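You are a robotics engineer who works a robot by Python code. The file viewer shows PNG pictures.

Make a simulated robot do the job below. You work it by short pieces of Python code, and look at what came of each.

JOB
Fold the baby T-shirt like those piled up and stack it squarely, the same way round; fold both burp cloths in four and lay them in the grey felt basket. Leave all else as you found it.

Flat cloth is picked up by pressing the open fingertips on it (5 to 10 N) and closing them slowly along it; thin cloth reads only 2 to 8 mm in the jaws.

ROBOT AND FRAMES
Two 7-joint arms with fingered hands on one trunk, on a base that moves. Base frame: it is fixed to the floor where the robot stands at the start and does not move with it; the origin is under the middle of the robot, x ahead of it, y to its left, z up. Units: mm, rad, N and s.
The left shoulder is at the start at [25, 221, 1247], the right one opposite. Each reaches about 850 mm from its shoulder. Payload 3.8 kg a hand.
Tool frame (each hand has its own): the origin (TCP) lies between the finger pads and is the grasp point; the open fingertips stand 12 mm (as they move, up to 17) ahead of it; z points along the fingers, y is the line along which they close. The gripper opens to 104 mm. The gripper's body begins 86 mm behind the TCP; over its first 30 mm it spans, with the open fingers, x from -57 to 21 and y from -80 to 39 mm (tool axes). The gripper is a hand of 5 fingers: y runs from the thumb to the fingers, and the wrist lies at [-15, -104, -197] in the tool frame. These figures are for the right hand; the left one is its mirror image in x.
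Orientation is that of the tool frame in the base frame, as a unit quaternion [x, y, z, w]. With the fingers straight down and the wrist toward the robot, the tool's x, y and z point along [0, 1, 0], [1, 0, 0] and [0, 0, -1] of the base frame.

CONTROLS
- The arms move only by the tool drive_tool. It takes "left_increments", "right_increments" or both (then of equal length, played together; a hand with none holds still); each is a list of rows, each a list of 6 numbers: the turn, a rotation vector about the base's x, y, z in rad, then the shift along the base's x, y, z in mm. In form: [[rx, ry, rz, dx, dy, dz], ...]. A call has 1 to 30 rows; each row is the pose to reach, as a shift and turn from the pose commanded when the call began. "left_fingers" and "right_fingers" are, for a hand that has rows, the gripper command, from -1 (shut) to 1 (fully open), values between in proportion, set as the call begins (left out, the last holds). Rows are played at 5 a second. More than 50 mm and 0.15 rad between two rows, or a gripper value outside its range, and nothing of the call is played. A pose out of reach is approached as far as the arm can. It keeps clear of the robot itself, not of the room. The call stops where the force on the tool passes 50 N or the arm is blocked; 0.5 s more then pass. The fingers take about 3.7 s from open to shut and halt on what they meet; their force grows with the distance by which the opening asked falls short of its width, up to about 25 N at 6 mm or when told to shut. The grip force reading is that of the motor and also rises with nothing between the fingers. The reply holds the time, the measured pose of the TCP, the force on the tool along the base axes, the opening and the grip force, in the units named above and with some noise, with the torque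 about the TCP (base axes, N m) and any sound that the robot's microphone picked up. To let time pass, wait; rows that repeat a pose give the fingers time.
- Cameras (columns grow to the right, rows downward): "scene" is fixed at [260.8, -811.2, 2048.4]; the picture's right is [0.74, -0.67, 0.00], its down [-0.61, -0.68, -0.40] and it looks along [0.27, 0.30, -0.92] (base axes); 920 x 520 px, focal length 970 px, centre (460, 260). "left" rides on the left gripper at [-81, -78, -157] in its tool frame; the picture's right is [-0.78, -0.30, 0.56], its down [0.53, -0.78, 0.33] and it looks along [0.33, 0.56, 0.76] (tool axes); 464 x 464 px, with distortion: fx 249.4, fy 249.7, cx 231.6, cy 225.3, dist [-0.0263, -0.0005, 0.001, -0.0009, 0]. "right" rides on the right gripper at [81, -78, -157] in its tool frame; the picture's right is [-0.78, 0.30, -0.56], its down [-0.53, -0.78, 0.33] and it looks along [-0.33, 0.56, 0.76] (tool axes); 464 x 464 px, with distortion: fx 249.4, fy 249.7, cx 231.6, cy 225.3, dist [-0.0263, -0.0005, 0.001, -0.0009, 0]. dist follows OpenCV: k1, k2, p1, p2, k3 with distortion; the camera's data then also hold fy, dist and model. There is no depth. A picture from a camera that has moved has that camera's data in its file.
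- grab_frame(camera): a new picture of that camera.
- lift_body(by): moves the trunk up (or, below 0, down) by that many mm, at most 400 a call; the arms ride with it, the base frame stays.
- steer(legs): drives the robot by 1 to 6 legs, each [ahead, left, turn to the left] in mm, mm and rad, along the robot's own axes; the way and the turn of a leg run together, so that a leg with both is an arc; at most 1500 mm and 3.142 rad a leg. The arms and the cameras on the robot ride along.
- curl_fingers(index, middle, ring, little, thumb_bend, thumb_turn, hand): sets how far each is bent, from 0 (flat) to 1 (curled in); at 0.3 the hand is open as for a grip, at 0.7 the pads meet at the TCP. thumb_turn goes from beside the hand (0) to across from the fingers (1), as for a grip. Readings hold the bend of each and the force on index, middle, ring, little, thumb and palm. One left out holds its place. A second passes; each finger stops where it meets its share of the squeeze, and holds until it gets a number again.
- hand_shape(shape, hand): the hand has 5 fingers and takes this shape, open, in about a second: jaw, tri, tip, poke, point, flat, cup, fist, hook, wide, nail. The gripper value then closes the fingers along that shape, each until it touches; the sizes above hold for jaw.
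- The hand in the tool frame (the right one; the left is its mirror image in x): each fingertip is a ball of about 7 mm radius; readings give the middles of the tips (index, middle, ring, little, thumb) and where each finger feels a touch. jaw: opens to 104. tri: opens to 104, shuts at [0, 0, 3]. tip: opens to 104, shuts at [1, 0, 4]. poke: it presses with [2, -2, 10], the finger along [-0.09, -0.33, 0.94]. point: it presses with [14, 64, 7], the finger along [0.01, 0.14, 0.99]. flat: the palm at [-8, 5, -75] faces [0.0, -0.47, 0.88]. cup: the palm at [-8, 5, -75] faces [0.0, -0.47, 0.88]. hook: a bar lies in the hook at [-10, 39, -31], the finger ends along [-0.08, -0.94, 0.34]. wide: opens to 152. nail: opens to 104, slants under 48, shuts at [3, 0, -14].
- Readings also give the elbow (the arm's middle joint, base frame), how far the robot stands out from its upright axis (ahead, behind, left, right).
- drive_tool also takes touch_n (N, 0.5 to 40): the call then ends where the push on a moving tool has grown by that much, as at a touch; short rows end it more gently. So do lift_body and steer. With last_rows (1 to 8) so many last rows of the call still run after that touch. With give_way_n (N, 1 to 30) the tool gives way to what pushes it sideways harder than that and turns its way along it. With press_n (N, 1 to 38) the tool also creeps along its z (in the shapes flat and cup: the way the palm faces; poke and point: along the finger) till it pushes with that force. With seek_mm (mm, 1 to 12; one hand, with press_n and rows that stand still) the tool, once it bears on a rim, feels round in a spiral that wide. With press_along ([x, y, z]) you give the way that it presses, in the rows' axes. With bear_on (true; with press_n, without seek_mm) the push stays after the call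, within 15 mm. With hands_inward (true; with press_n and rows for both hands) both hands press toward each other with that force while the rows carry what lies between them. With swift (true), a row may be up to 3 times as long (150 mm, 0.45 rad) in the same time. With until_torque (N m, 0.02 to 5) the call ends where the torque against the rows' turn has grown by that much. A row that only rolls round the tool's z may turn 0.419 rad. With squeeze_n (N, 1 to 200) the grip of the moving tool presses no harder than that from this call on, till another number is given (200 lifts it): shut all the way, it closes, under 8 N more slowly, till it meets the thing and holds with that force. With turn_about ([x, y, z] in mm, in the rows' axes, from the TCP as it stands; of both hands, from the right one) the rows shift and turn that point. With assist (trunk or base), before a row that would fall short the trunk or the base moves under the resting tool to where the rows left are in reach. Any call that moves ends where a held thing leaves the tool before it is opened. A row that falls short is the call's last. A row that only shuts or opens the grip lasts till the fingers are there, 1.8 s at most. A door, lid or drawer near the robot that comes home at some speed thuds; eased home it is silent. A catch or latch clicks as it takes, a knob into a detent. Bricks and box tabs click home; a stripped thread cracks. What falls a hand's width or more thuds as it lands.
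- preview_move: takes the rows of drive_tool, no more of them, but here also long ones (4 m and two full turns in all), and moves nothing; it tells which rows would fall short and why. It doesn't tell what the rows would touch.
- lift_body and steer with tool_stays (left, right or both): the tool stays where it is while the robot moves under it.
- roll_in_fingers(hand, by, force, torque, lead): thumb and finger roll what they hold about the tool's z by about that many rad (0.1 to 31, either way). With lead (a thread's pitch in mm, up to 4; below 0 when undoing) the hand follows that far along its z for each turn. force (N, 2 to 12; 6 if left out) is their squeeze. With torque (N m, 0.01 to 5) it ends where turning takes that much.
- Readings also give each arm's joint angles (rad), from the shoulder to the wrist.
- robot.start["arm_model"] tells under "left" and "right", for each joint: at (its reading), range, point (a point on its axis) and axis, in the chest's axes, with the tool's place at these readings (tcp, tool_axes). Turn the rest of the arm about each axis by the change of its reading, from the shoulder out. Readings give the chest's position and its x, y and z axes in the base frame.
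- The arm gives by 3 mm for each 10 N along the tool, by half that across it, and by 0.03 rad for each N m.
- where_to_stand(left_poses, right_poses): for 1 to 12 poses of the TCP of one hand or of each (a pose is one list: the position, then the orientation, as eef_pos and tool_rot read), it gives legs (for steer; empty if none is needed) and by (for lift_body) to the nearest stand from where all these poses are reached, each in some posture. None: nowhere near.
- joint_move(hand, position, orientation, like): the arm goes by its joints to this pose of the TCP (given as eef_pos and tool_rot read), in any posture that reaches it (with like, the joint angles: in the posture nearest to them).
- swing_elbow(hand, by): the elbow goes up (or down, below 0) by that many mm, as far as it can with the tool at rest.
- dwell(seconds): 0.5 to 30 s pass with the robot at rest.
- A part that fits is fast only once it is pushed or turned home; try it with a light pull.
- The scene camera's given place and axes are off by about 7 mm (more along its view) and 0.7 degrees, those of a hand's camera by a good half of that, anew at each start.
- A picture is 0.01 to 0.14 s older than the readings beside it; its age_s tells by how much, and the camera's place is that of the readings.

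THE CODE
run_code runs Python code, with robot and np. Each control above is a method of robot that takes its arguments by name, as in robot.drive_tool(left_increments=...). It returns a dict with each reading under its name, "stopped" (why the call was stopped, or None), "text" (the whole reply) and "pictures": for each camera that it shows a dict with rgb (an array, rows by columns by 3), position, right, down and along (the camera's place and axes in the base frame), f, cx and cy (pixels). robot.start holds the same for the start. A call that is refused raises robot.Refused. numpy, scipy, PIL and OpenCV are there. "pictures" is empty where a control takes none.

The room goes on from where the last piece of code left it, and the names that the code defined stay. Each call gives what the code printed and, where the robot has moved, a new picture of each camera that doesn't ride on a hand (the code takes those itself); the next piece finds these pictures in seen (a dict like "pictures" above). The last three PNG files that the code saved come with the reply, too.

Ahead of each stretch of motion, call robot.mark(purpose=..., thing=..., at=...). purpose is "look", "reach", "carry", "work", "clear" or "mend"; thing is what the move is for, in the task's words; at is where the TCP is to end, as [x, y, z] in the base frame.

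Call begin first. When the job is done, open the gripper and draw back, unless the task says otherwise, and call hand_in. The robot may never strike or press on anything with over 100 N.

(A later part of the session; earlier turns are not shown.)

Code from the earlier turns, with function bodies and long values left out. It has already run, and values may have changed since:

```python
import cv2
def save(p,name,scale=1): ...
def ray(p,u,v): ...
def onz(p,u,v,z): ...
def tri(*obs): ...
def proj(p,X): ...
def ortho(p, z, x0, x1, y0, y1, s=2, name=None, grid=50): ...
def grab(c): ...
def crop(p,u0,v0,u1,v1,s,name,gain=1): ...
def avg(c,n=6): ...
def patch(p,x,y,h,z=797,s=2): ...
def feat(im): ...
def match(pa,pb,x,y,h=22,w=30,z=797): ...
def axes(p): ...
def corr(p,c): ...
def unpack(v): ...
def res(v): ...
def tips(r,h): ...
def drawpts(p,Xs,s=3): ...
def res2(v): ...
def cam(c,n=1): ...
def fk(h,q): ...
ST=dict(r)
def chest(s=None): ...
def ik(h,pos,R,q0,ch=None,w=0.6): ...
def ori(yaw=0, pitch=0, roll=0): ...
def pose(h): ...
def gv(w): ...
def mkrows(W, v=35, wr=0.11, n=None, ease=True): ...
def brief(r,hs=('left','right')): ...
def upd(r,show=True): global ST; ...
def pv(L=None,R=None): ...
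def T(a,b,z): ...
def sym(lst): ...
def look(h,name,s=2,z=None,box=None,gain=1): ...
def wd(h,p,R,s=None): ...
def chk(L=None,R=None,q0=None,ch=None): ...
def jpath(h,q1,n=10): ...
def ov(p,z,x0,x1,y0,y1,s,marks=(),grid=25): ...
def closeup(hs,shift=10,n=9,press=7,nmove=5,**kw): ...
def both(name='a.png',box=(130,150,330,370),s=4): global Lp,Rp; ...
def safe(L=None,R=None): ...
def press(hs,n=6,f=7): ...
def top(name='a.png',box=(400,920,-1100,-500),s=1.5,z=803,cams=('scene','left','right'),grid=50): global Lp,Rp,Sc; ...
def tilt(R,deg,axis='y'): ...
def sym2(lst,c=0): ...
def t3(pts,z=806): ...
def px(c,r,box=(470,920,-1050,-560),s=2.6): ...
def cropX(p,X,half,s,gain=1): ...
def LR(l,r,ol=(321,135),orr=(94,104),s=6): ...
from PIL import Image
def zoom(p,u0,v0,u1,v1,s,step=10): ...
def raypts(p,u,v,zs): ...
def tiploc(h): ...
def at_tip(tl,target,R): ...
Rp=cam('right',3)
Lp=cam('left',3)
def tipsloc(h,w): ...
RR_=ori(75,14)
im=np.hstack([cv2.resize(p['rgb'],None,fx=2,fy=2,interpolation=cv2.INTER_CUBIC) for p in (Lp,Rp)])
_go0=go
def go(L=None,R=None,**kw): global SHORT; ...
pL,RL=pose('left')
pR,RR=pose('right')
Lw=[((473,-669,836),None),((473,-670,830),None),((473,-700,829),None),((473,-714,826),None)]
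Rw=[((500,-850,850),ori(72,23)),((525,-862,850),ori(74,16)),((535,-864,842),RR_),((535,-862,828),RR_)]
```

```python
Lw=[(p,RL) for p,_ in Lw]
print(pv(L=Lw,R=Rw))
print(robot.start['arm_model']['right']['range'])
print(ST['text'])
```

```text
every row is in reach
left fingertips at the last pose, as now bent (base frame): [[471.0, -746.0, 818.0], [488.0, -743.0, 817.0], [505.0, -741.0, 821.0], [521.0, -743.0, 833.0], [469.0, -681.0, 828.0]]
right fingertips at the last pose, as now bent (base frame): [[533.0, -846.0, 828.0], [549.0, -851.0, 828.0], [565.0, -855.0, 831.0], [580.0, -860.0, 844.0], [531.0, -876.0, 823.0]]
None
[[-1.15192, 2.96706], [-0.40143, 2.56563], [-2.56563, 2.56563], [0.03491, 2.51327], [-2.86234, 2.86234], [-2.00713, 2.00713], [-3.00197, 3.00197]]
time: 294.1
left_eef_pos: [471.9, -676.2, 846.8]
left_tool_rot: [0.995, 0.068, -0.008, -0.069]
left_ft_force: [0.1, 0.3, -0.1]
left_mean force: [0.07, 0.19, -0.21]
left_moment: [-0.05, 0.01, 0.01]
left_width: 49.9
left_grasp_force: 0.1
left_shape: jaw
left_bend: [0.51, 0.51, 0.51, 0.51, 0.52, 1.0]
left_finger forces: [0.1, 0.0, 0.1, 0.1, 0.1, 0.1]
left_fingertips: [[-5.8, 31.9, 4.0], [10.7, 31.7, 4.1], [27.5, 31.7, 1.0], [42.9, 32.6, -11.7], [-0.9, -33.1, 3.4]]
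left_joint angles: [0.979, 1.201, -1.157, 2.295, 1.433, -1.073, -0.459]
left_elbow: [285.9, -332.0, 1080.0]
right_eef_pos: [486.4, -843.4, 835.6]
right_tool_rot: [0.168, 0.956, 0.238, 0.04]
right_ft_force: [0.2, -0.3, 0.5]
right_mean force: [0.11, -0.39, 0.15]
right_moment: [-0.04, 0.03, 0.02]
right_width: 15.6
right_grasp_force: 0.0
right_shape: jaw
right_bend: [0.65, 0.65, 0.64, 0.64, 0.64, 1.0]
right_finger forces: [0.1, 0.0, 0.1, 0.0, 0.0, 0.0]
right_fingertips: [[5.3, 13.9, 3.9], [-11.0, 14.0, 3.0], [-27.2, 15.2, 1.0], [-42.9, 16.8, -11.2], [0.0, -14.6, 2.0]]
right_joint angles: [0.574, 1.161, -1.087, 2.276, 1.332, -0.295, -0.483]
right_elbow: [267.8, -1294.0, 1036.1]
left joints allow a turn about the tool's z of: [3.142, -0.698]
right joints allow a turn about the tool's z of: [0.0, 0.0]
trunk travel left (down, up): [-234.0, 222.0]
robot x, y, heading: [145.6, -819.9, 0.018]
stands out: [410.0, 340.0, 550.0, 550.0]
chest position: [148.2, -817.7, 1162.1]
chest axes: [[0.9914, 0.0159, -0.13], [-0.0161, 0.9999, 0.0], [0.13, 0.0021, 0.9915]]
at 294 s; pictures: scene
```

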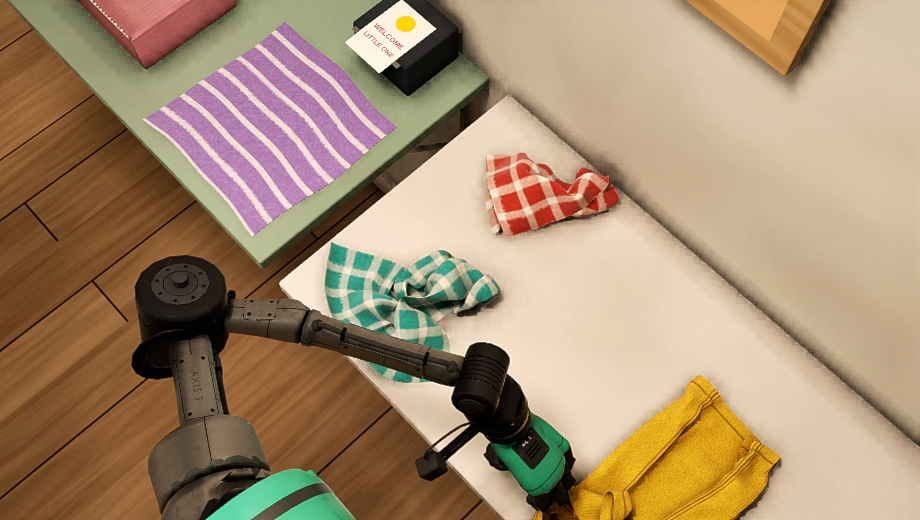

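```python
go(L=Lw,R=Rw,v=13)
assert not SHORT
press(['left','right'],6,6)
top('a.png',box=(400,640,-930,-660),s=2.2,z=808)
im=np.hstack([cv2.resize(p['rgb'],None,fx=2,fy=2,interpolation=cv2.INTER_CUBIC) for p in (Lp,Rp)])
Image.fromarray(im).save('b.png')
```

```text
t 296.5 stopped: None
  left [473.7, -714.0, 826.3] ypr [-82.  -8.  -0.] F [0.0, 0.5, 0.1] w 49.9 g 0.1 ff [0.0, 0.0, 0.0, 0.0, 0.1, 0.1] q [0.96, 1.05, -1.2, 2.25, 1.3, -1.09, -0.36] el [311.0, -353.9, 1051.0]
  right [534.3, -861.9, 828.5] ypr [75. 14. -0.] F [0.0, -0.3, 0.3] w 15.6 g 0.1 ff [0.0, 0.1, 0.0, 0.1, 0.0, 0.1] q [0.78, 1.02, -1.07, 2.11, 1.39, -0.69, -0.48] el [312.1, -1271.0, 1026.0]
   left joints allow a turn about the tool's z of: [3.142, -1.745] | right joints allow a turn about the tool's z of: [2.094, -3.142]
t 298.1 stopped: None
  left [472.7, -713.4, 820.3] ypr [-82.  -8.  -0.] F [0.2, -0.1, 6.2] w 49.7 g 0.0 ff [0.0, 0.0, 0.0, 0.0, 0.1, 0.0] q [0.94, 1.06, -1.2, 2.25, 1.29, -1.06, -0.38] el [308.8, -353.0, 1050.0]
  right [535.5, -859.4, 817.8] ypr [75. 14. -0.] F [-0.4, -1.1, 5.7] w 14.3 g 0.1 ff [0.0, 0.0, 0.1, 0.1, 0.0, 0.0] q [0.76, 1.0, -1.08, 2.09, 1.38, -0.68, -0.5] el [312.1, -1268.0, 1020.1]
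   left joints allow a turn about the tool's z of: [3.142, -1.745] | right joints allow a turn about the tool's z of: [2.443, -3.142]
at 298 s; pictures: scene, a.png, b.png
```

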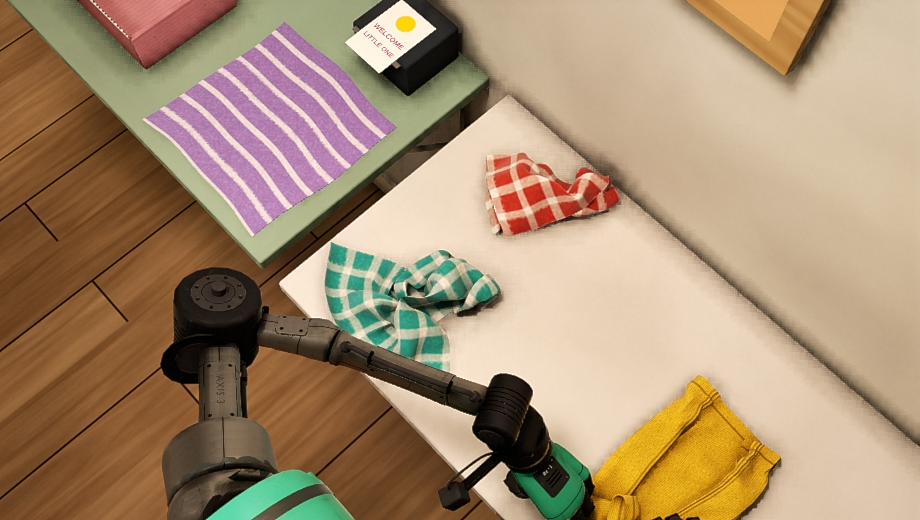

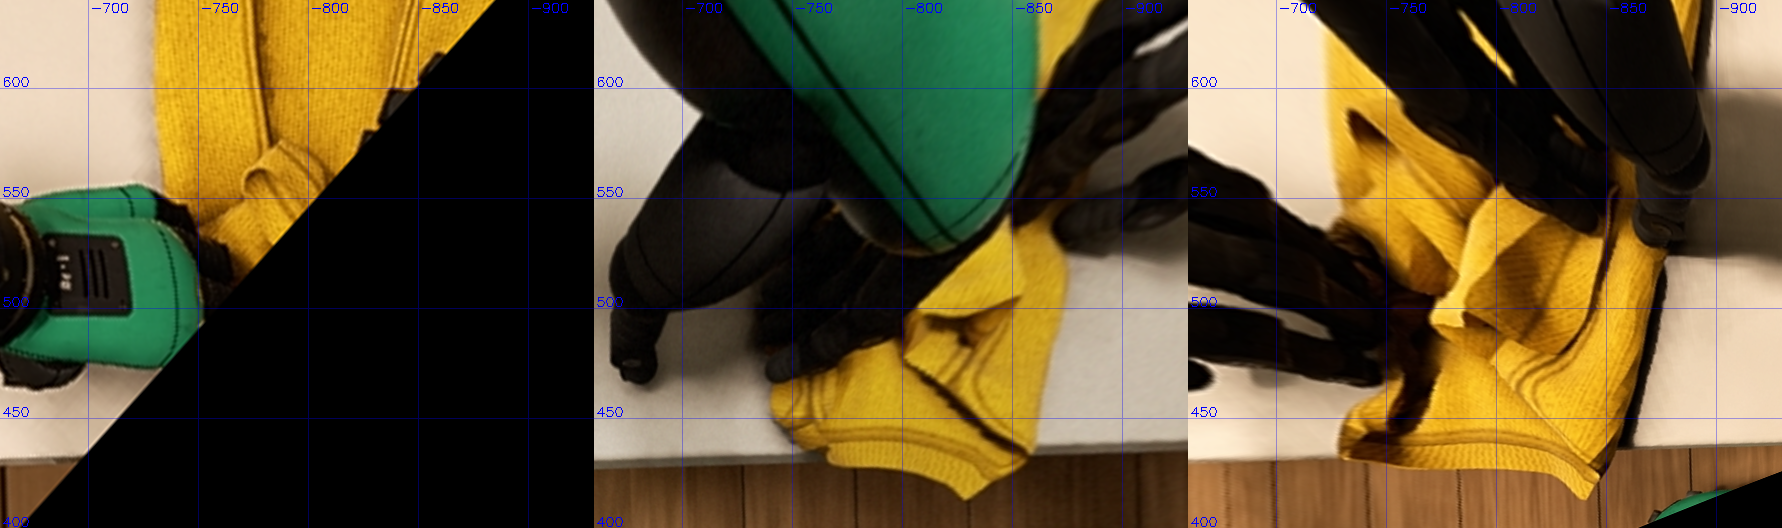

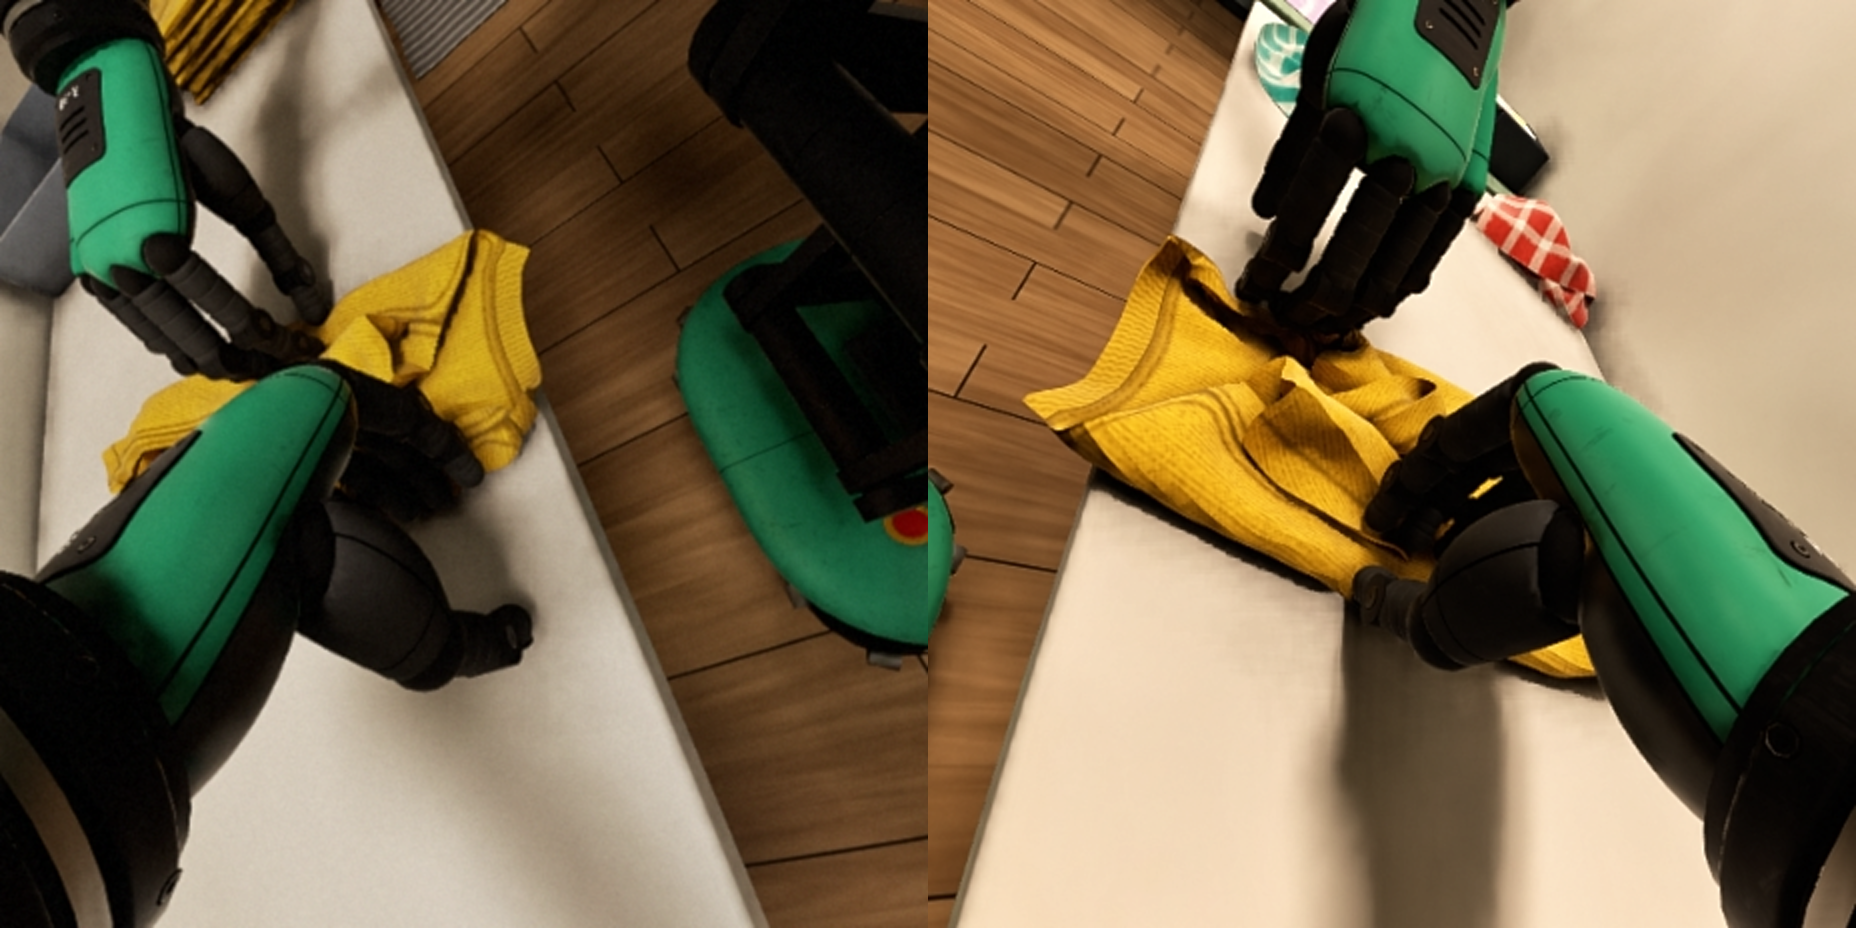

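```python
pL,RL=pose('left'); pR,RR=pose('right')
robot.mark(purpose='work',thing='baby T-shirt',at=[431,-698,820])
go(L=[(pL+[0,15,0],None)],R=[(pR+[0,-7,0],None)],n=5,ease=False,press_n=5,press_along=[0,0,-1],show=False)
r=robot.steer(legs=[[-42,0,0]]); upd(r); brief(ST)
print(ST['robot x, y, heading'] if 'robot x, y, heading' in ST else [k for k in ST])
top('a.png',box=(350,760,-950,-660),s=2,z=808)
im=np.hstack([cv2.resize(p['rgb'],None,fx=2,fy=2,interpolation=cv2.INTER_CUBIC) for p in (Lp,Rp)])
Image.fromarray(im).save('b.png')
```

```text
t 301.1 stopped: None
  left [430.3, -698.7, 817.7] ypr [-82.  -8.  -0.] F [-0.1, 0.9, 1.4] w 49.4 g 0.0 ff [0.0, 1.7, 0.0, 0.0, 0.0, 0.0] q [0.93, 1.11, -1.2, 2.25, 1.32, -1.05, -0.42] el [256.9, -346.0, 1057.0]
  right [493.6, -866.2, 818.9] ypr [75. 14. -0.] F [-0.5, -0.9, 7.6] w 13.3 g 0.1 ff [0.0, 0.0, 0.0, 0.0, 0.0, 0.1] q [0.76, 1.02, -1.07, 2.09, 1.4, -0.67, -0.52] el [267.1, -1272.0, 1024.1]
t 301.1 stopped: None
  left [430.3, -698.7, 817.7] ypr [-82.  -8.  -0.] F [-0.1, 0.9, 1.4] w 49.4 g 0.0 ff [0.0, 1.7, 0.0, 0.0, 0.0, 0.0] q [0.93, 1.11, -1.2, 2.25, 1.32, -1.05, -0.42] el [256.9, -346.0, 1057.0]
  right [493.6, -866.2, 818.9] ypr [75. 14. -0.] F [-0.5, -0.9, 7.6] w 13.3 g 0.1 ff [0.0, 0.0, 0.0, 0.0, 0.0, 0.1] q [0.76, 1.02, -1.07, 2.09, 1.4, -0.67, -0.52] el [267.1, -1272.0, 1024.1]
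[100.8, -818.3, 0.011]
at 301 s; pictures: scene, a.png, b.png
```

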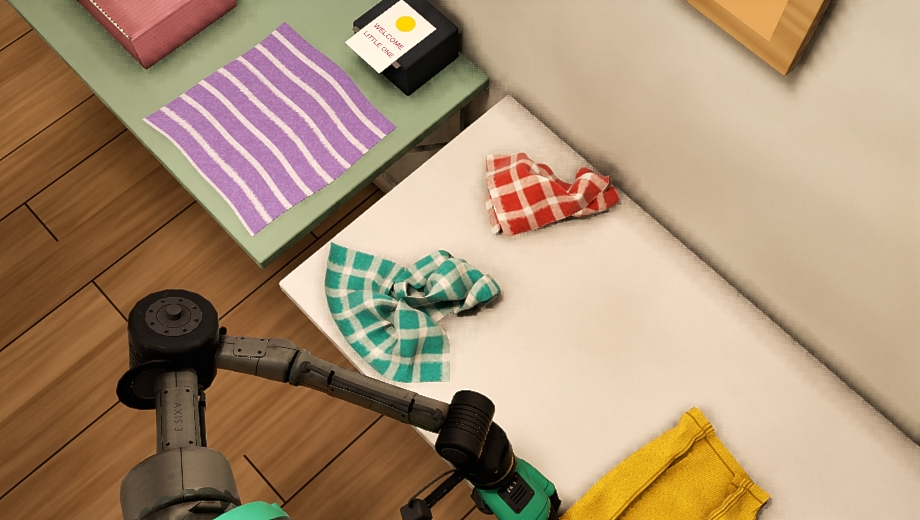

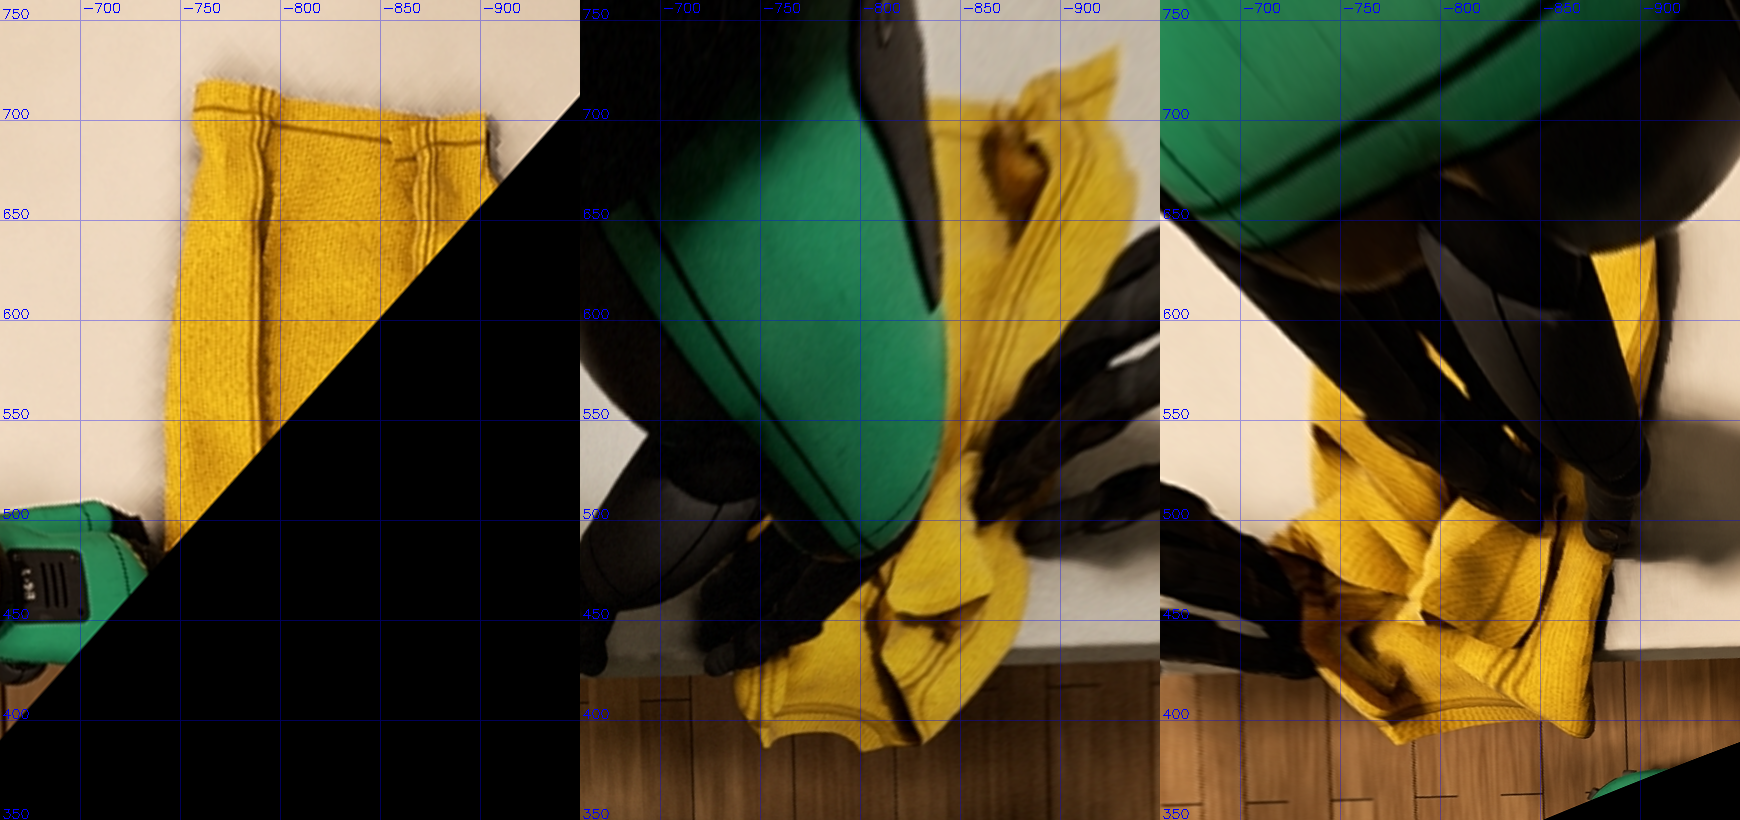

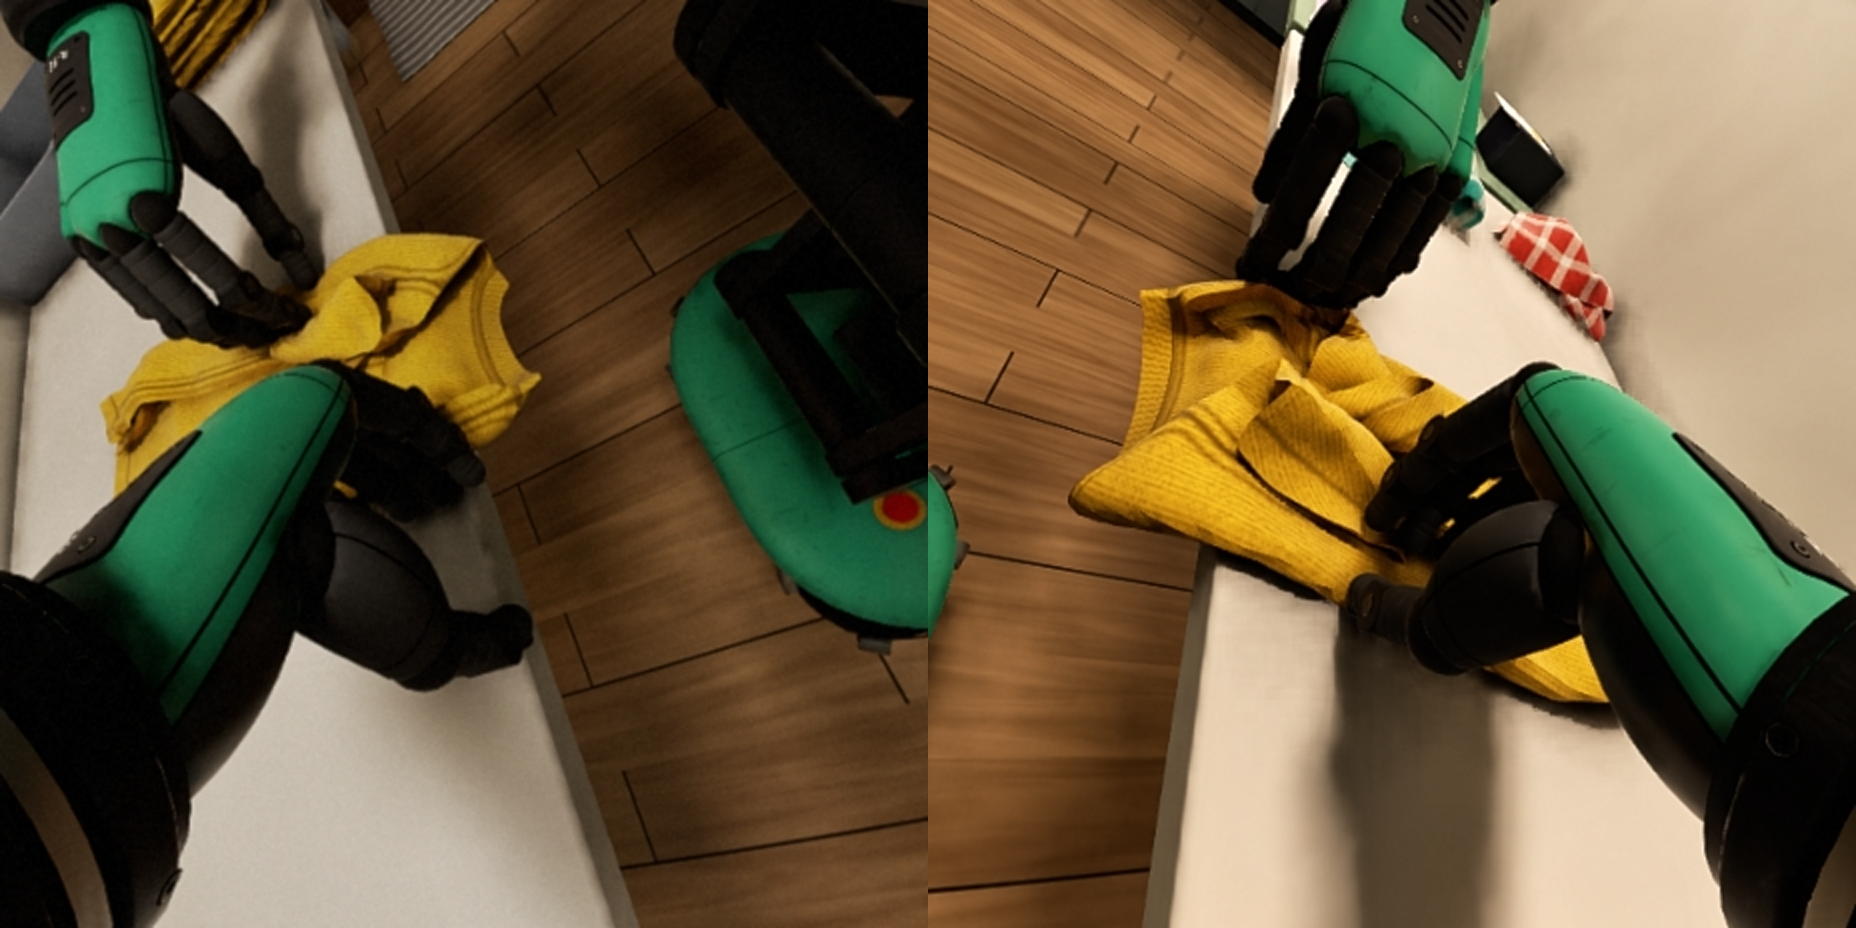

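```python
pL,RL=pose('left'); pR,RR=pose('right')
Lw=[(pL+[0,10,30],RL),((410,-665,850),ori(-72,20)),((385,-680,835),ori(-55,45)),((360,-700,815),ori(-38,65))]
Rw=[(pR+[0,-4,40],RR),((460,-915,862),ori(72,28)),((405,-930,842),ori(56,47)),((365,-910,815),ori(36,65))]
print(pv(L=Lw,R=Rw))
print(chk(L=Lw,R=Rw))
```

```text
every row is in reach
left fingertips at the last pose, as now bent (base frame): [[370.0, -715.0, 842.0], [380.0, -702.0, 842.0], [388.0, -686.0, 844.0], [389.0, -668.0, 851.0], [351.0, -693.0, 784.0]]
right fingertips at the last pose, as now bent (base frame): [[369.0, -899.0, 826.0], [379.0, -913.0, 826.0], [387.0, -927.0, 828.0], [387.0, -947.0, 836.0], [361.0, -913.0, 798.0]]
None
l [ 430. -689.  848.] d 311 [ 0.97  1.16 -1.15  2.29  1.4  -1.09 -0.42] 0.0 [ 251. -339. 1072.]
l [ 410 -665  850] d 296 [ 0.8   1.6  -1.27  2.35  2.24 -0.4  -1.3 ] 0.0 [ 156. -304. 1147.]
l [ 385 -680  835] d 306 [ 0.36  1.59 -1.32  2.31  0.87  0.6  -0.15] 0.0 [ 149. -304. 1137.]
l [ 360 -700  815] d 360 [-0.01  1.25 -1.25  2.1   0.94  1.1  -0.55] 0.0 [ 129. -329. 1038.]
r [ 494. -870.  859.] d 346 [ 0.77  1.04 -0.98  2.16  1.43 -0.76 -0.47] 0.0 [  265. -1277.  1032.]
r [ 460 -915  862] d 323 [ 0.04  1.19 -0.38  2.25  1.87 -0.57 -1.02] 0.0 [  169. -1306.  1037.]
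r [ 405 -930  842] d 307 [-0.68  0.35  0.18  2.31  1.86 -0.85 -1.56] 0.0 [  -27. -1147.   948.]
r [ 365 -910  815] d 356 [-0.88 -0.08  0.08  2.12  2.26 -0.99 -2.34] 0.0 [  -84. -1021.   978.]
{'left': array([ 0.9737,  1.1571, -1.1492,  2.2919,  1.4023, -1.0926, -0.4241]), 'right': array([ 0.7663,  1.0447, -0.9772,  2.1596,  1.4298, -0.7577, -0.4667])}
at 301 s; pictures: scene
```

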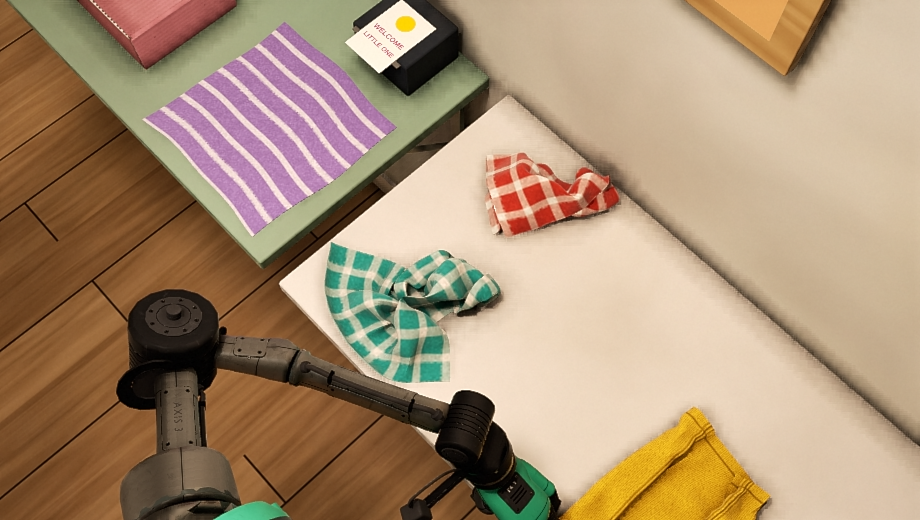

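```python
robot.mark(purpose='reach',thing='baby T-shirt',at=[365,-910,815])
go(L=Lw,R=Rw,v=25,wr=0.1,lw=60,rw=60)
Sc=cam('scene',3); Rp=cam('right',3); Lp=cam('left',3)
im=np.hstack([zoom(p,0,0,464,464,2,20) for p in (Lp,Rp)])
Image.fromarray(im).save('b.png')
```

```text
t 306.9 stopped: None
  left [359.5, -699.5, 814.6] ypr [-38.  65.  -0.] F [1.7, 0.9, -1.7] w 61.6 g 0.0 ff [0.0, 0.0, 0.0, 0.0, 0.0, 0.0] q [-0.87, 0.1, 0.09, 2.11, 2.4, -0.96, -2.34] el [-87.0, -568.9, 975.0]
  right [365.0, -909.4, 814.9] ypr [36. 65.  0.] F [0.0, -2.3, 2.0] w 59.0 g 0.1 ff [0.0, 0.0, 0.1, 0.1, 0.0, 0.0] q [-0.89, 0.14, -0.02, 2.12, 2.52, -0.85, -2.53] el [-82.0, -1083.8, 981.0]
   left joints allow a turn about the tool's z of: [2.094, -1.222] | right joints allow a turn about the tool's z of: [0.873, -1.92]
at 307 s; pictures: scene, b.png
```

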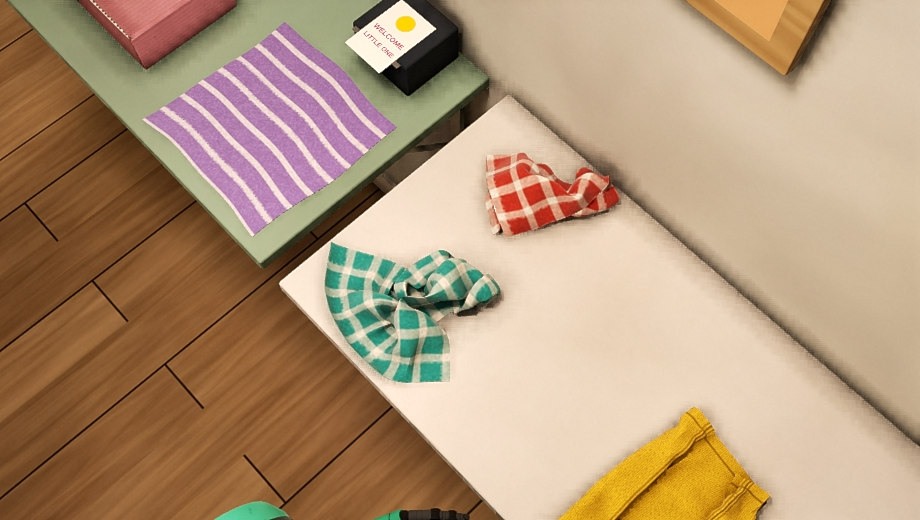

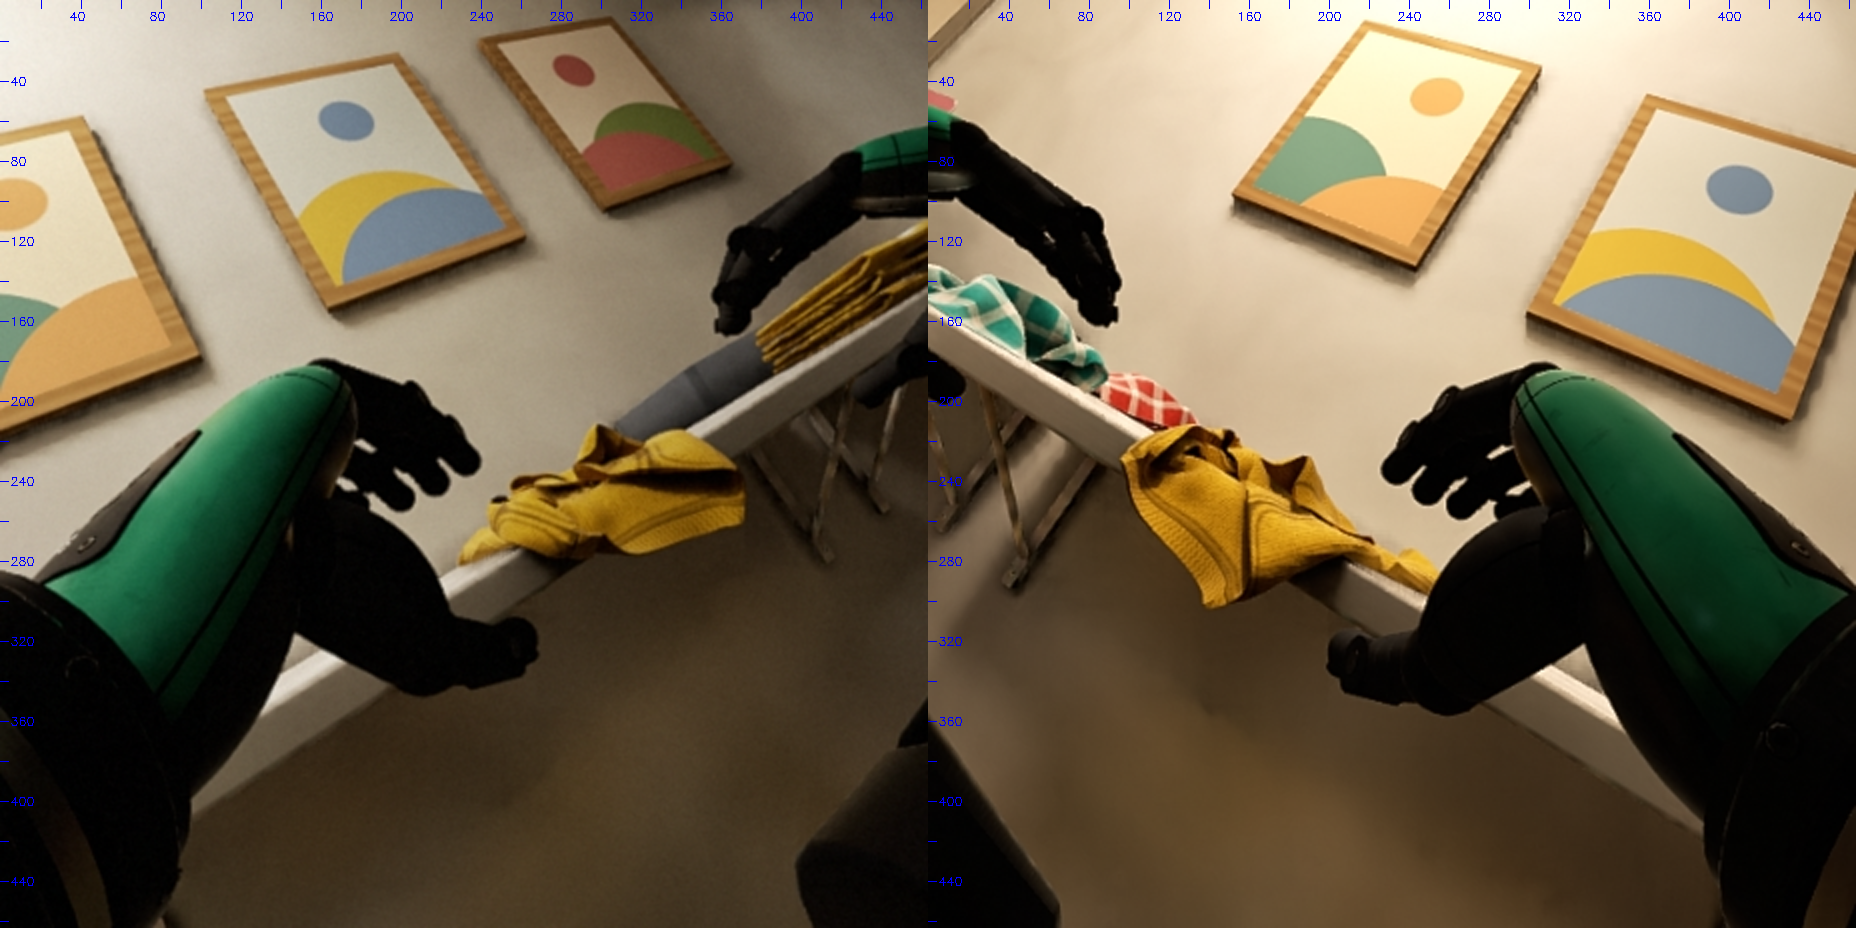

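```python
im=np.hstack([zoom(Lp,225,195,385,305,5),zoom(Rp,85,195,245,305,5)])
Image.fromarray(im).save('a.png')
print(Lp['position'],Rp['position'])
```

```text
[ 173.304  -654.4888  812.7096] [ 177.5226 -946.4045  811.66  ]
at 307 s; pictures: a.png
```

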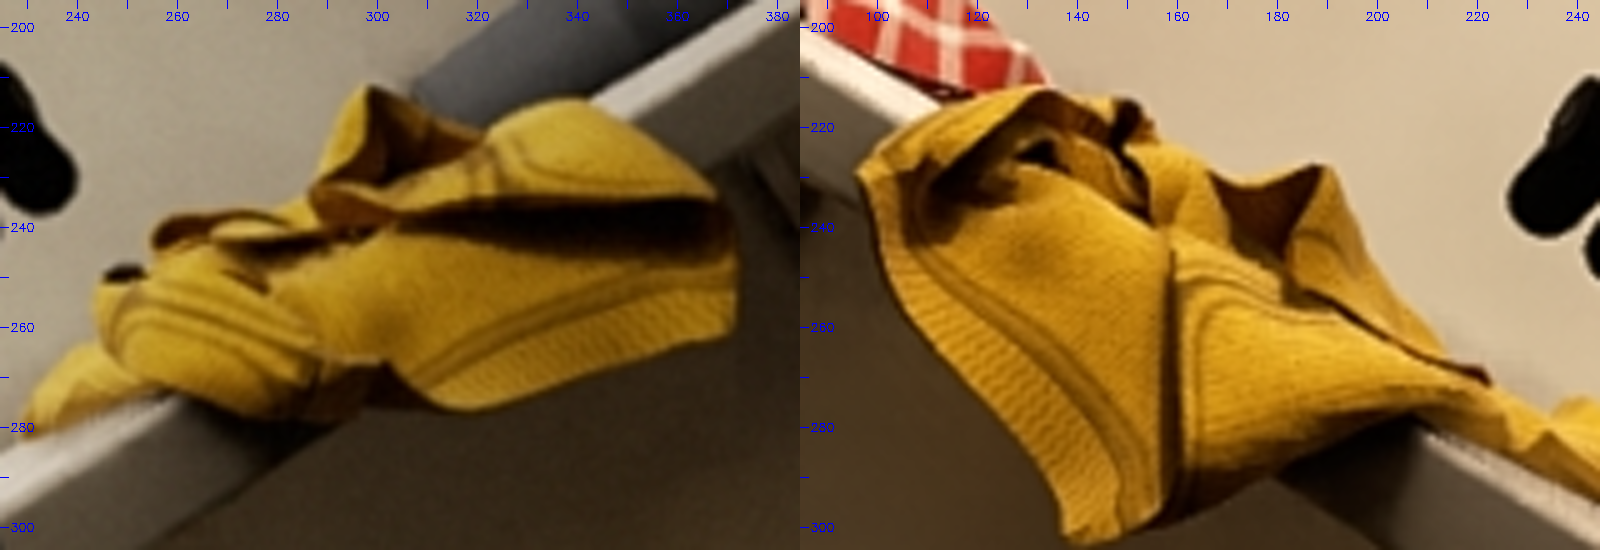

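```python
for n,a,b in [('R collar tip',(371,260),(138,301)),('R flap end',(367,235),(160,297)),('R seam corner',(322,227),(162,252)),('L collar tip',(300,267),(96,229)),('L base',(287,268),(107,228)),('L sh tip',(246,253),(135,213)),('R cuff top',(298,212),(189,228))]:
    print(n,tri((Lp,*a),(Rp,*b)))
# table edge
def onx(p,u,v,x):
    a=onz(p,u,v,p['position'][2]-10); b=np.array(p['position']); d=a-b; return b+d*(x-b[0])/d[0]
for u,v in [(235,286),(260,274),(350,219),(380,201)]: print('L',np.round(onx(Lp,u,v,433)))
for u,v in [(90,206),(110,219),(205,279),(235,297)]: print('R',np.round(onx(Rp,u,v,434)))
print('R fold at edge',np.round(onx(Rp,213,275,435)),'L fold at edge',np.round(onx(Lp,250,268,428)))
for u,v in [(180,290),(195,283)]: print('Runder',np.round(onx(Rp,u,v,418)))
for u,v in [(265,275),(280,279)]: print('Lunder',np.round(onx(Lp,u,v,410)))
```

```text
R collar tip (array([ 402.7, -840.4,  752.8]), [0.4, 0.4])
R flap end (array([ 404. , -856.6,  771.2]), [5.1, 5.1])
R seam corner (array([ 421. , -825.2,  804.7]), [3.9, 3.9])
L collar tip (array([ 394.9, -762.2,  787.6]), [0.3, 0.3])
L base (array([ 412.9, -758.1,  792.3]), [0.2, 0.2])
L sh tip (array([ 459.4, -743.3,  825.9]), [2.4, 2.4])
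R cuff top (array([ 446.3, -825.5,  839.2]), [0.1, 0.1])
L [ 433. -707.  803.]
L [ 433. -737.  800.]
L [ 433. -874.  799.]
L [ 433. -930.  798.]
R [ 434. -702.  802.]
R [ 434. -737.  801.]
R [ 434. -877.  799.]
R [ 434. -913.  800.]
R fold at edge [ 435. -882.  807.] L fold at edge [ 428. -729.  811.]
Runder [ 418. -865.  779.]
Runder [ 418. -874.  792.]
Lunder [ 410. -733.  798.]
Lunder [ 410. -744.  787.]
at 307 s; pictures: none, as the robot has not moved
```

```python
RLg=ori(-38,65); RRg=ori(36,65)
Lw=[((405,-718,803),RLg),((425,-752,805),RLg)]
Rw=[((408,-890,792),RRg),((425,-854,792),RRg)]
assert safe(L=Lw,R=Rw)
robot.mark(purpose='reach',thing='baby T-shirt',at=[409,-856,803])
go(L=Lw,R=Rw,v=18)
assert not SHORT
Rp=cam('right',2); Lp=cam('left',2)
im=np.hstack([zoom(Lp,170,170,390,370,4),zoom(Rp,80,170,300,370,4)])
Image.fromarray(im).save('a.png')
```

```text
t 308.6 stopped: None
  left [425.8, -751.9, 805.4] ypr [-38.  65.  -0.] F [1.5, 1.0, -2.0] w 61.6 g 0.0 ff [0.0, 0.1, 0.0, 0.1, 0.1, 0.0] q [-0.64, 0.12, -0.09, 2.02, 2.34, -0.75, -2.35] el [-39.9, -566.9, 928.1]
  right [425.5, -854.8, 792.3] ypr [36. 65. -0.] F [-0.1, -2.0, 1.7] w 59.0 g 0.0 ff [0.1, 0.0, 0.0, 0.1, 0.0, 0.1] q [-0.65, 0.09, -0.16, 1.98, 2.43, -0.7, -2.52] el [-33.9, -1063.0, 928.0]
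   left joints allow a turn about the tool's z of: [4.887, -0.698] | right joints allow a turn about the tool's z of: [0.175, -4.887]
at 309 s; pictures: scene, a.png
```

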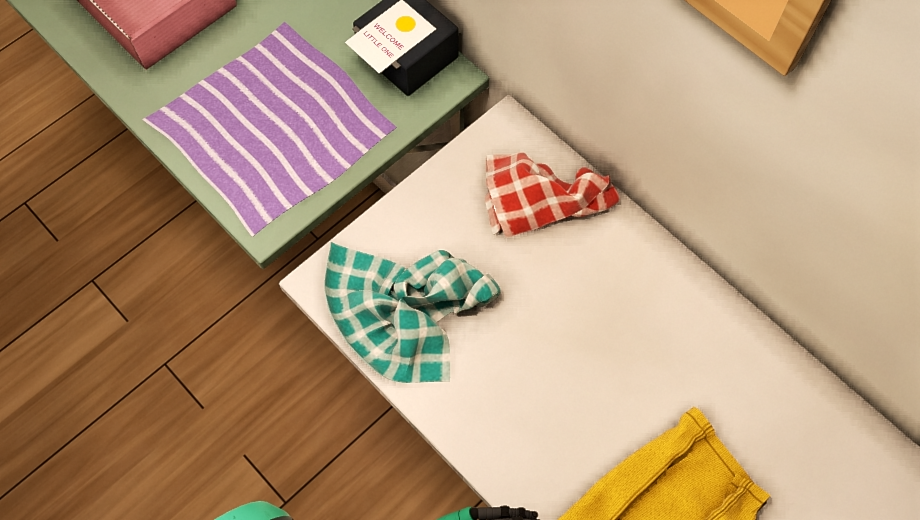

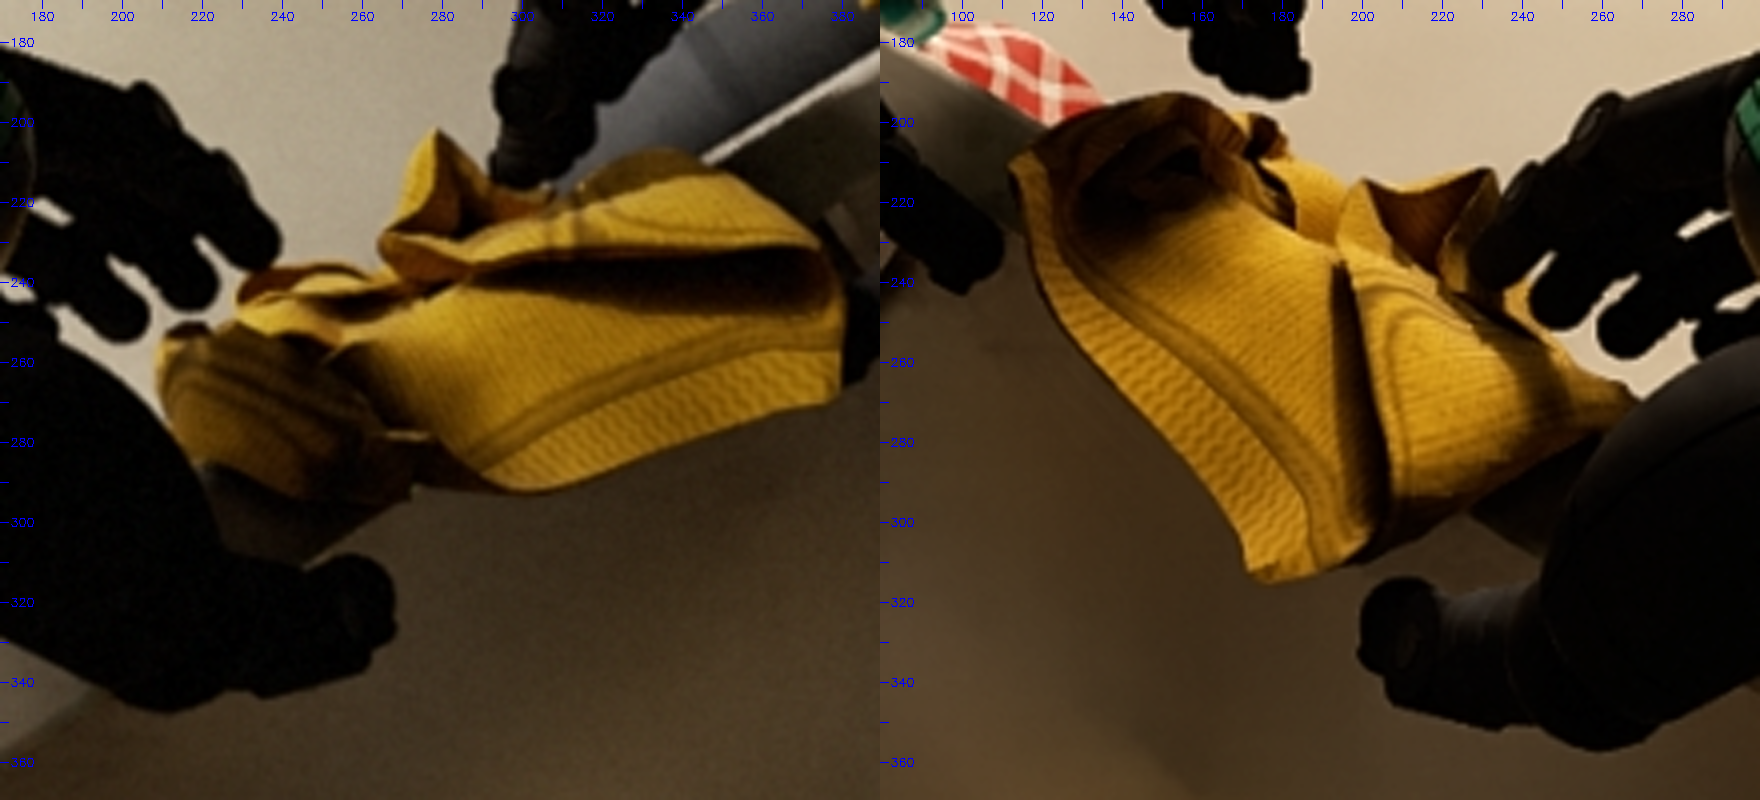

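```python
Lw=[((425,-753,807),RLg),((423,-751,808),RLg),((422,-750,807),RLg)]
Rw=[((424,-846,806),RRg),((417,-850,806),RRg),((411,-852,804),RRg)]
assert safe(L=Lw,R=Rw)
go(L=Lw,R=Rw,n=10,ease=False,hold=3,lw=0,rw=0)
Rp=cam('right',2); Lp=cam('left',2)
im=np.hstack([zoom(Lp,170,170,390,370,4),zoom(Rp,80,170,300,370,4)])
Image.fromarray(im).save('a.png')
top('b.png',box=(450,760,-950,-680),s=2,z=808,cams=('scene',))
```

```text
t 311.7 stopped: None
  left [421.4, -750.8, 808.0] ypr [-38.  65.   0.] F [1.2, 0.4, 1.5] w 0.0 g 25.0 ff [0.0, 0.0, 0.2, 0.1, 0.0, 0.0] q [-0.66, 0.12, -0.08, 2.03, 2.35, -0.77, -2.35] el [-43.2, -566.9, 930.0]
  right [410.2, -852.0, 804.3] ypr [36. 65. -0.] F [-1.0, -1.6, 2.9] w 0.0 g 25.0 ff [0.0, 0.0, 0.0, 0.0, 0.0, 0.0] q [-0.71, 0.08, -0.17, 2.04, 2.41, -0.7, -2.52] el [-48.3, -1061.0, 940.1]
   left joints allow a turn about the tool's z of: [4.887, -0.698] | right joints allow a turn about the tool's z of: [0.0, -4.712]
at 312 s; pictures: scene, a.png, b.png
```

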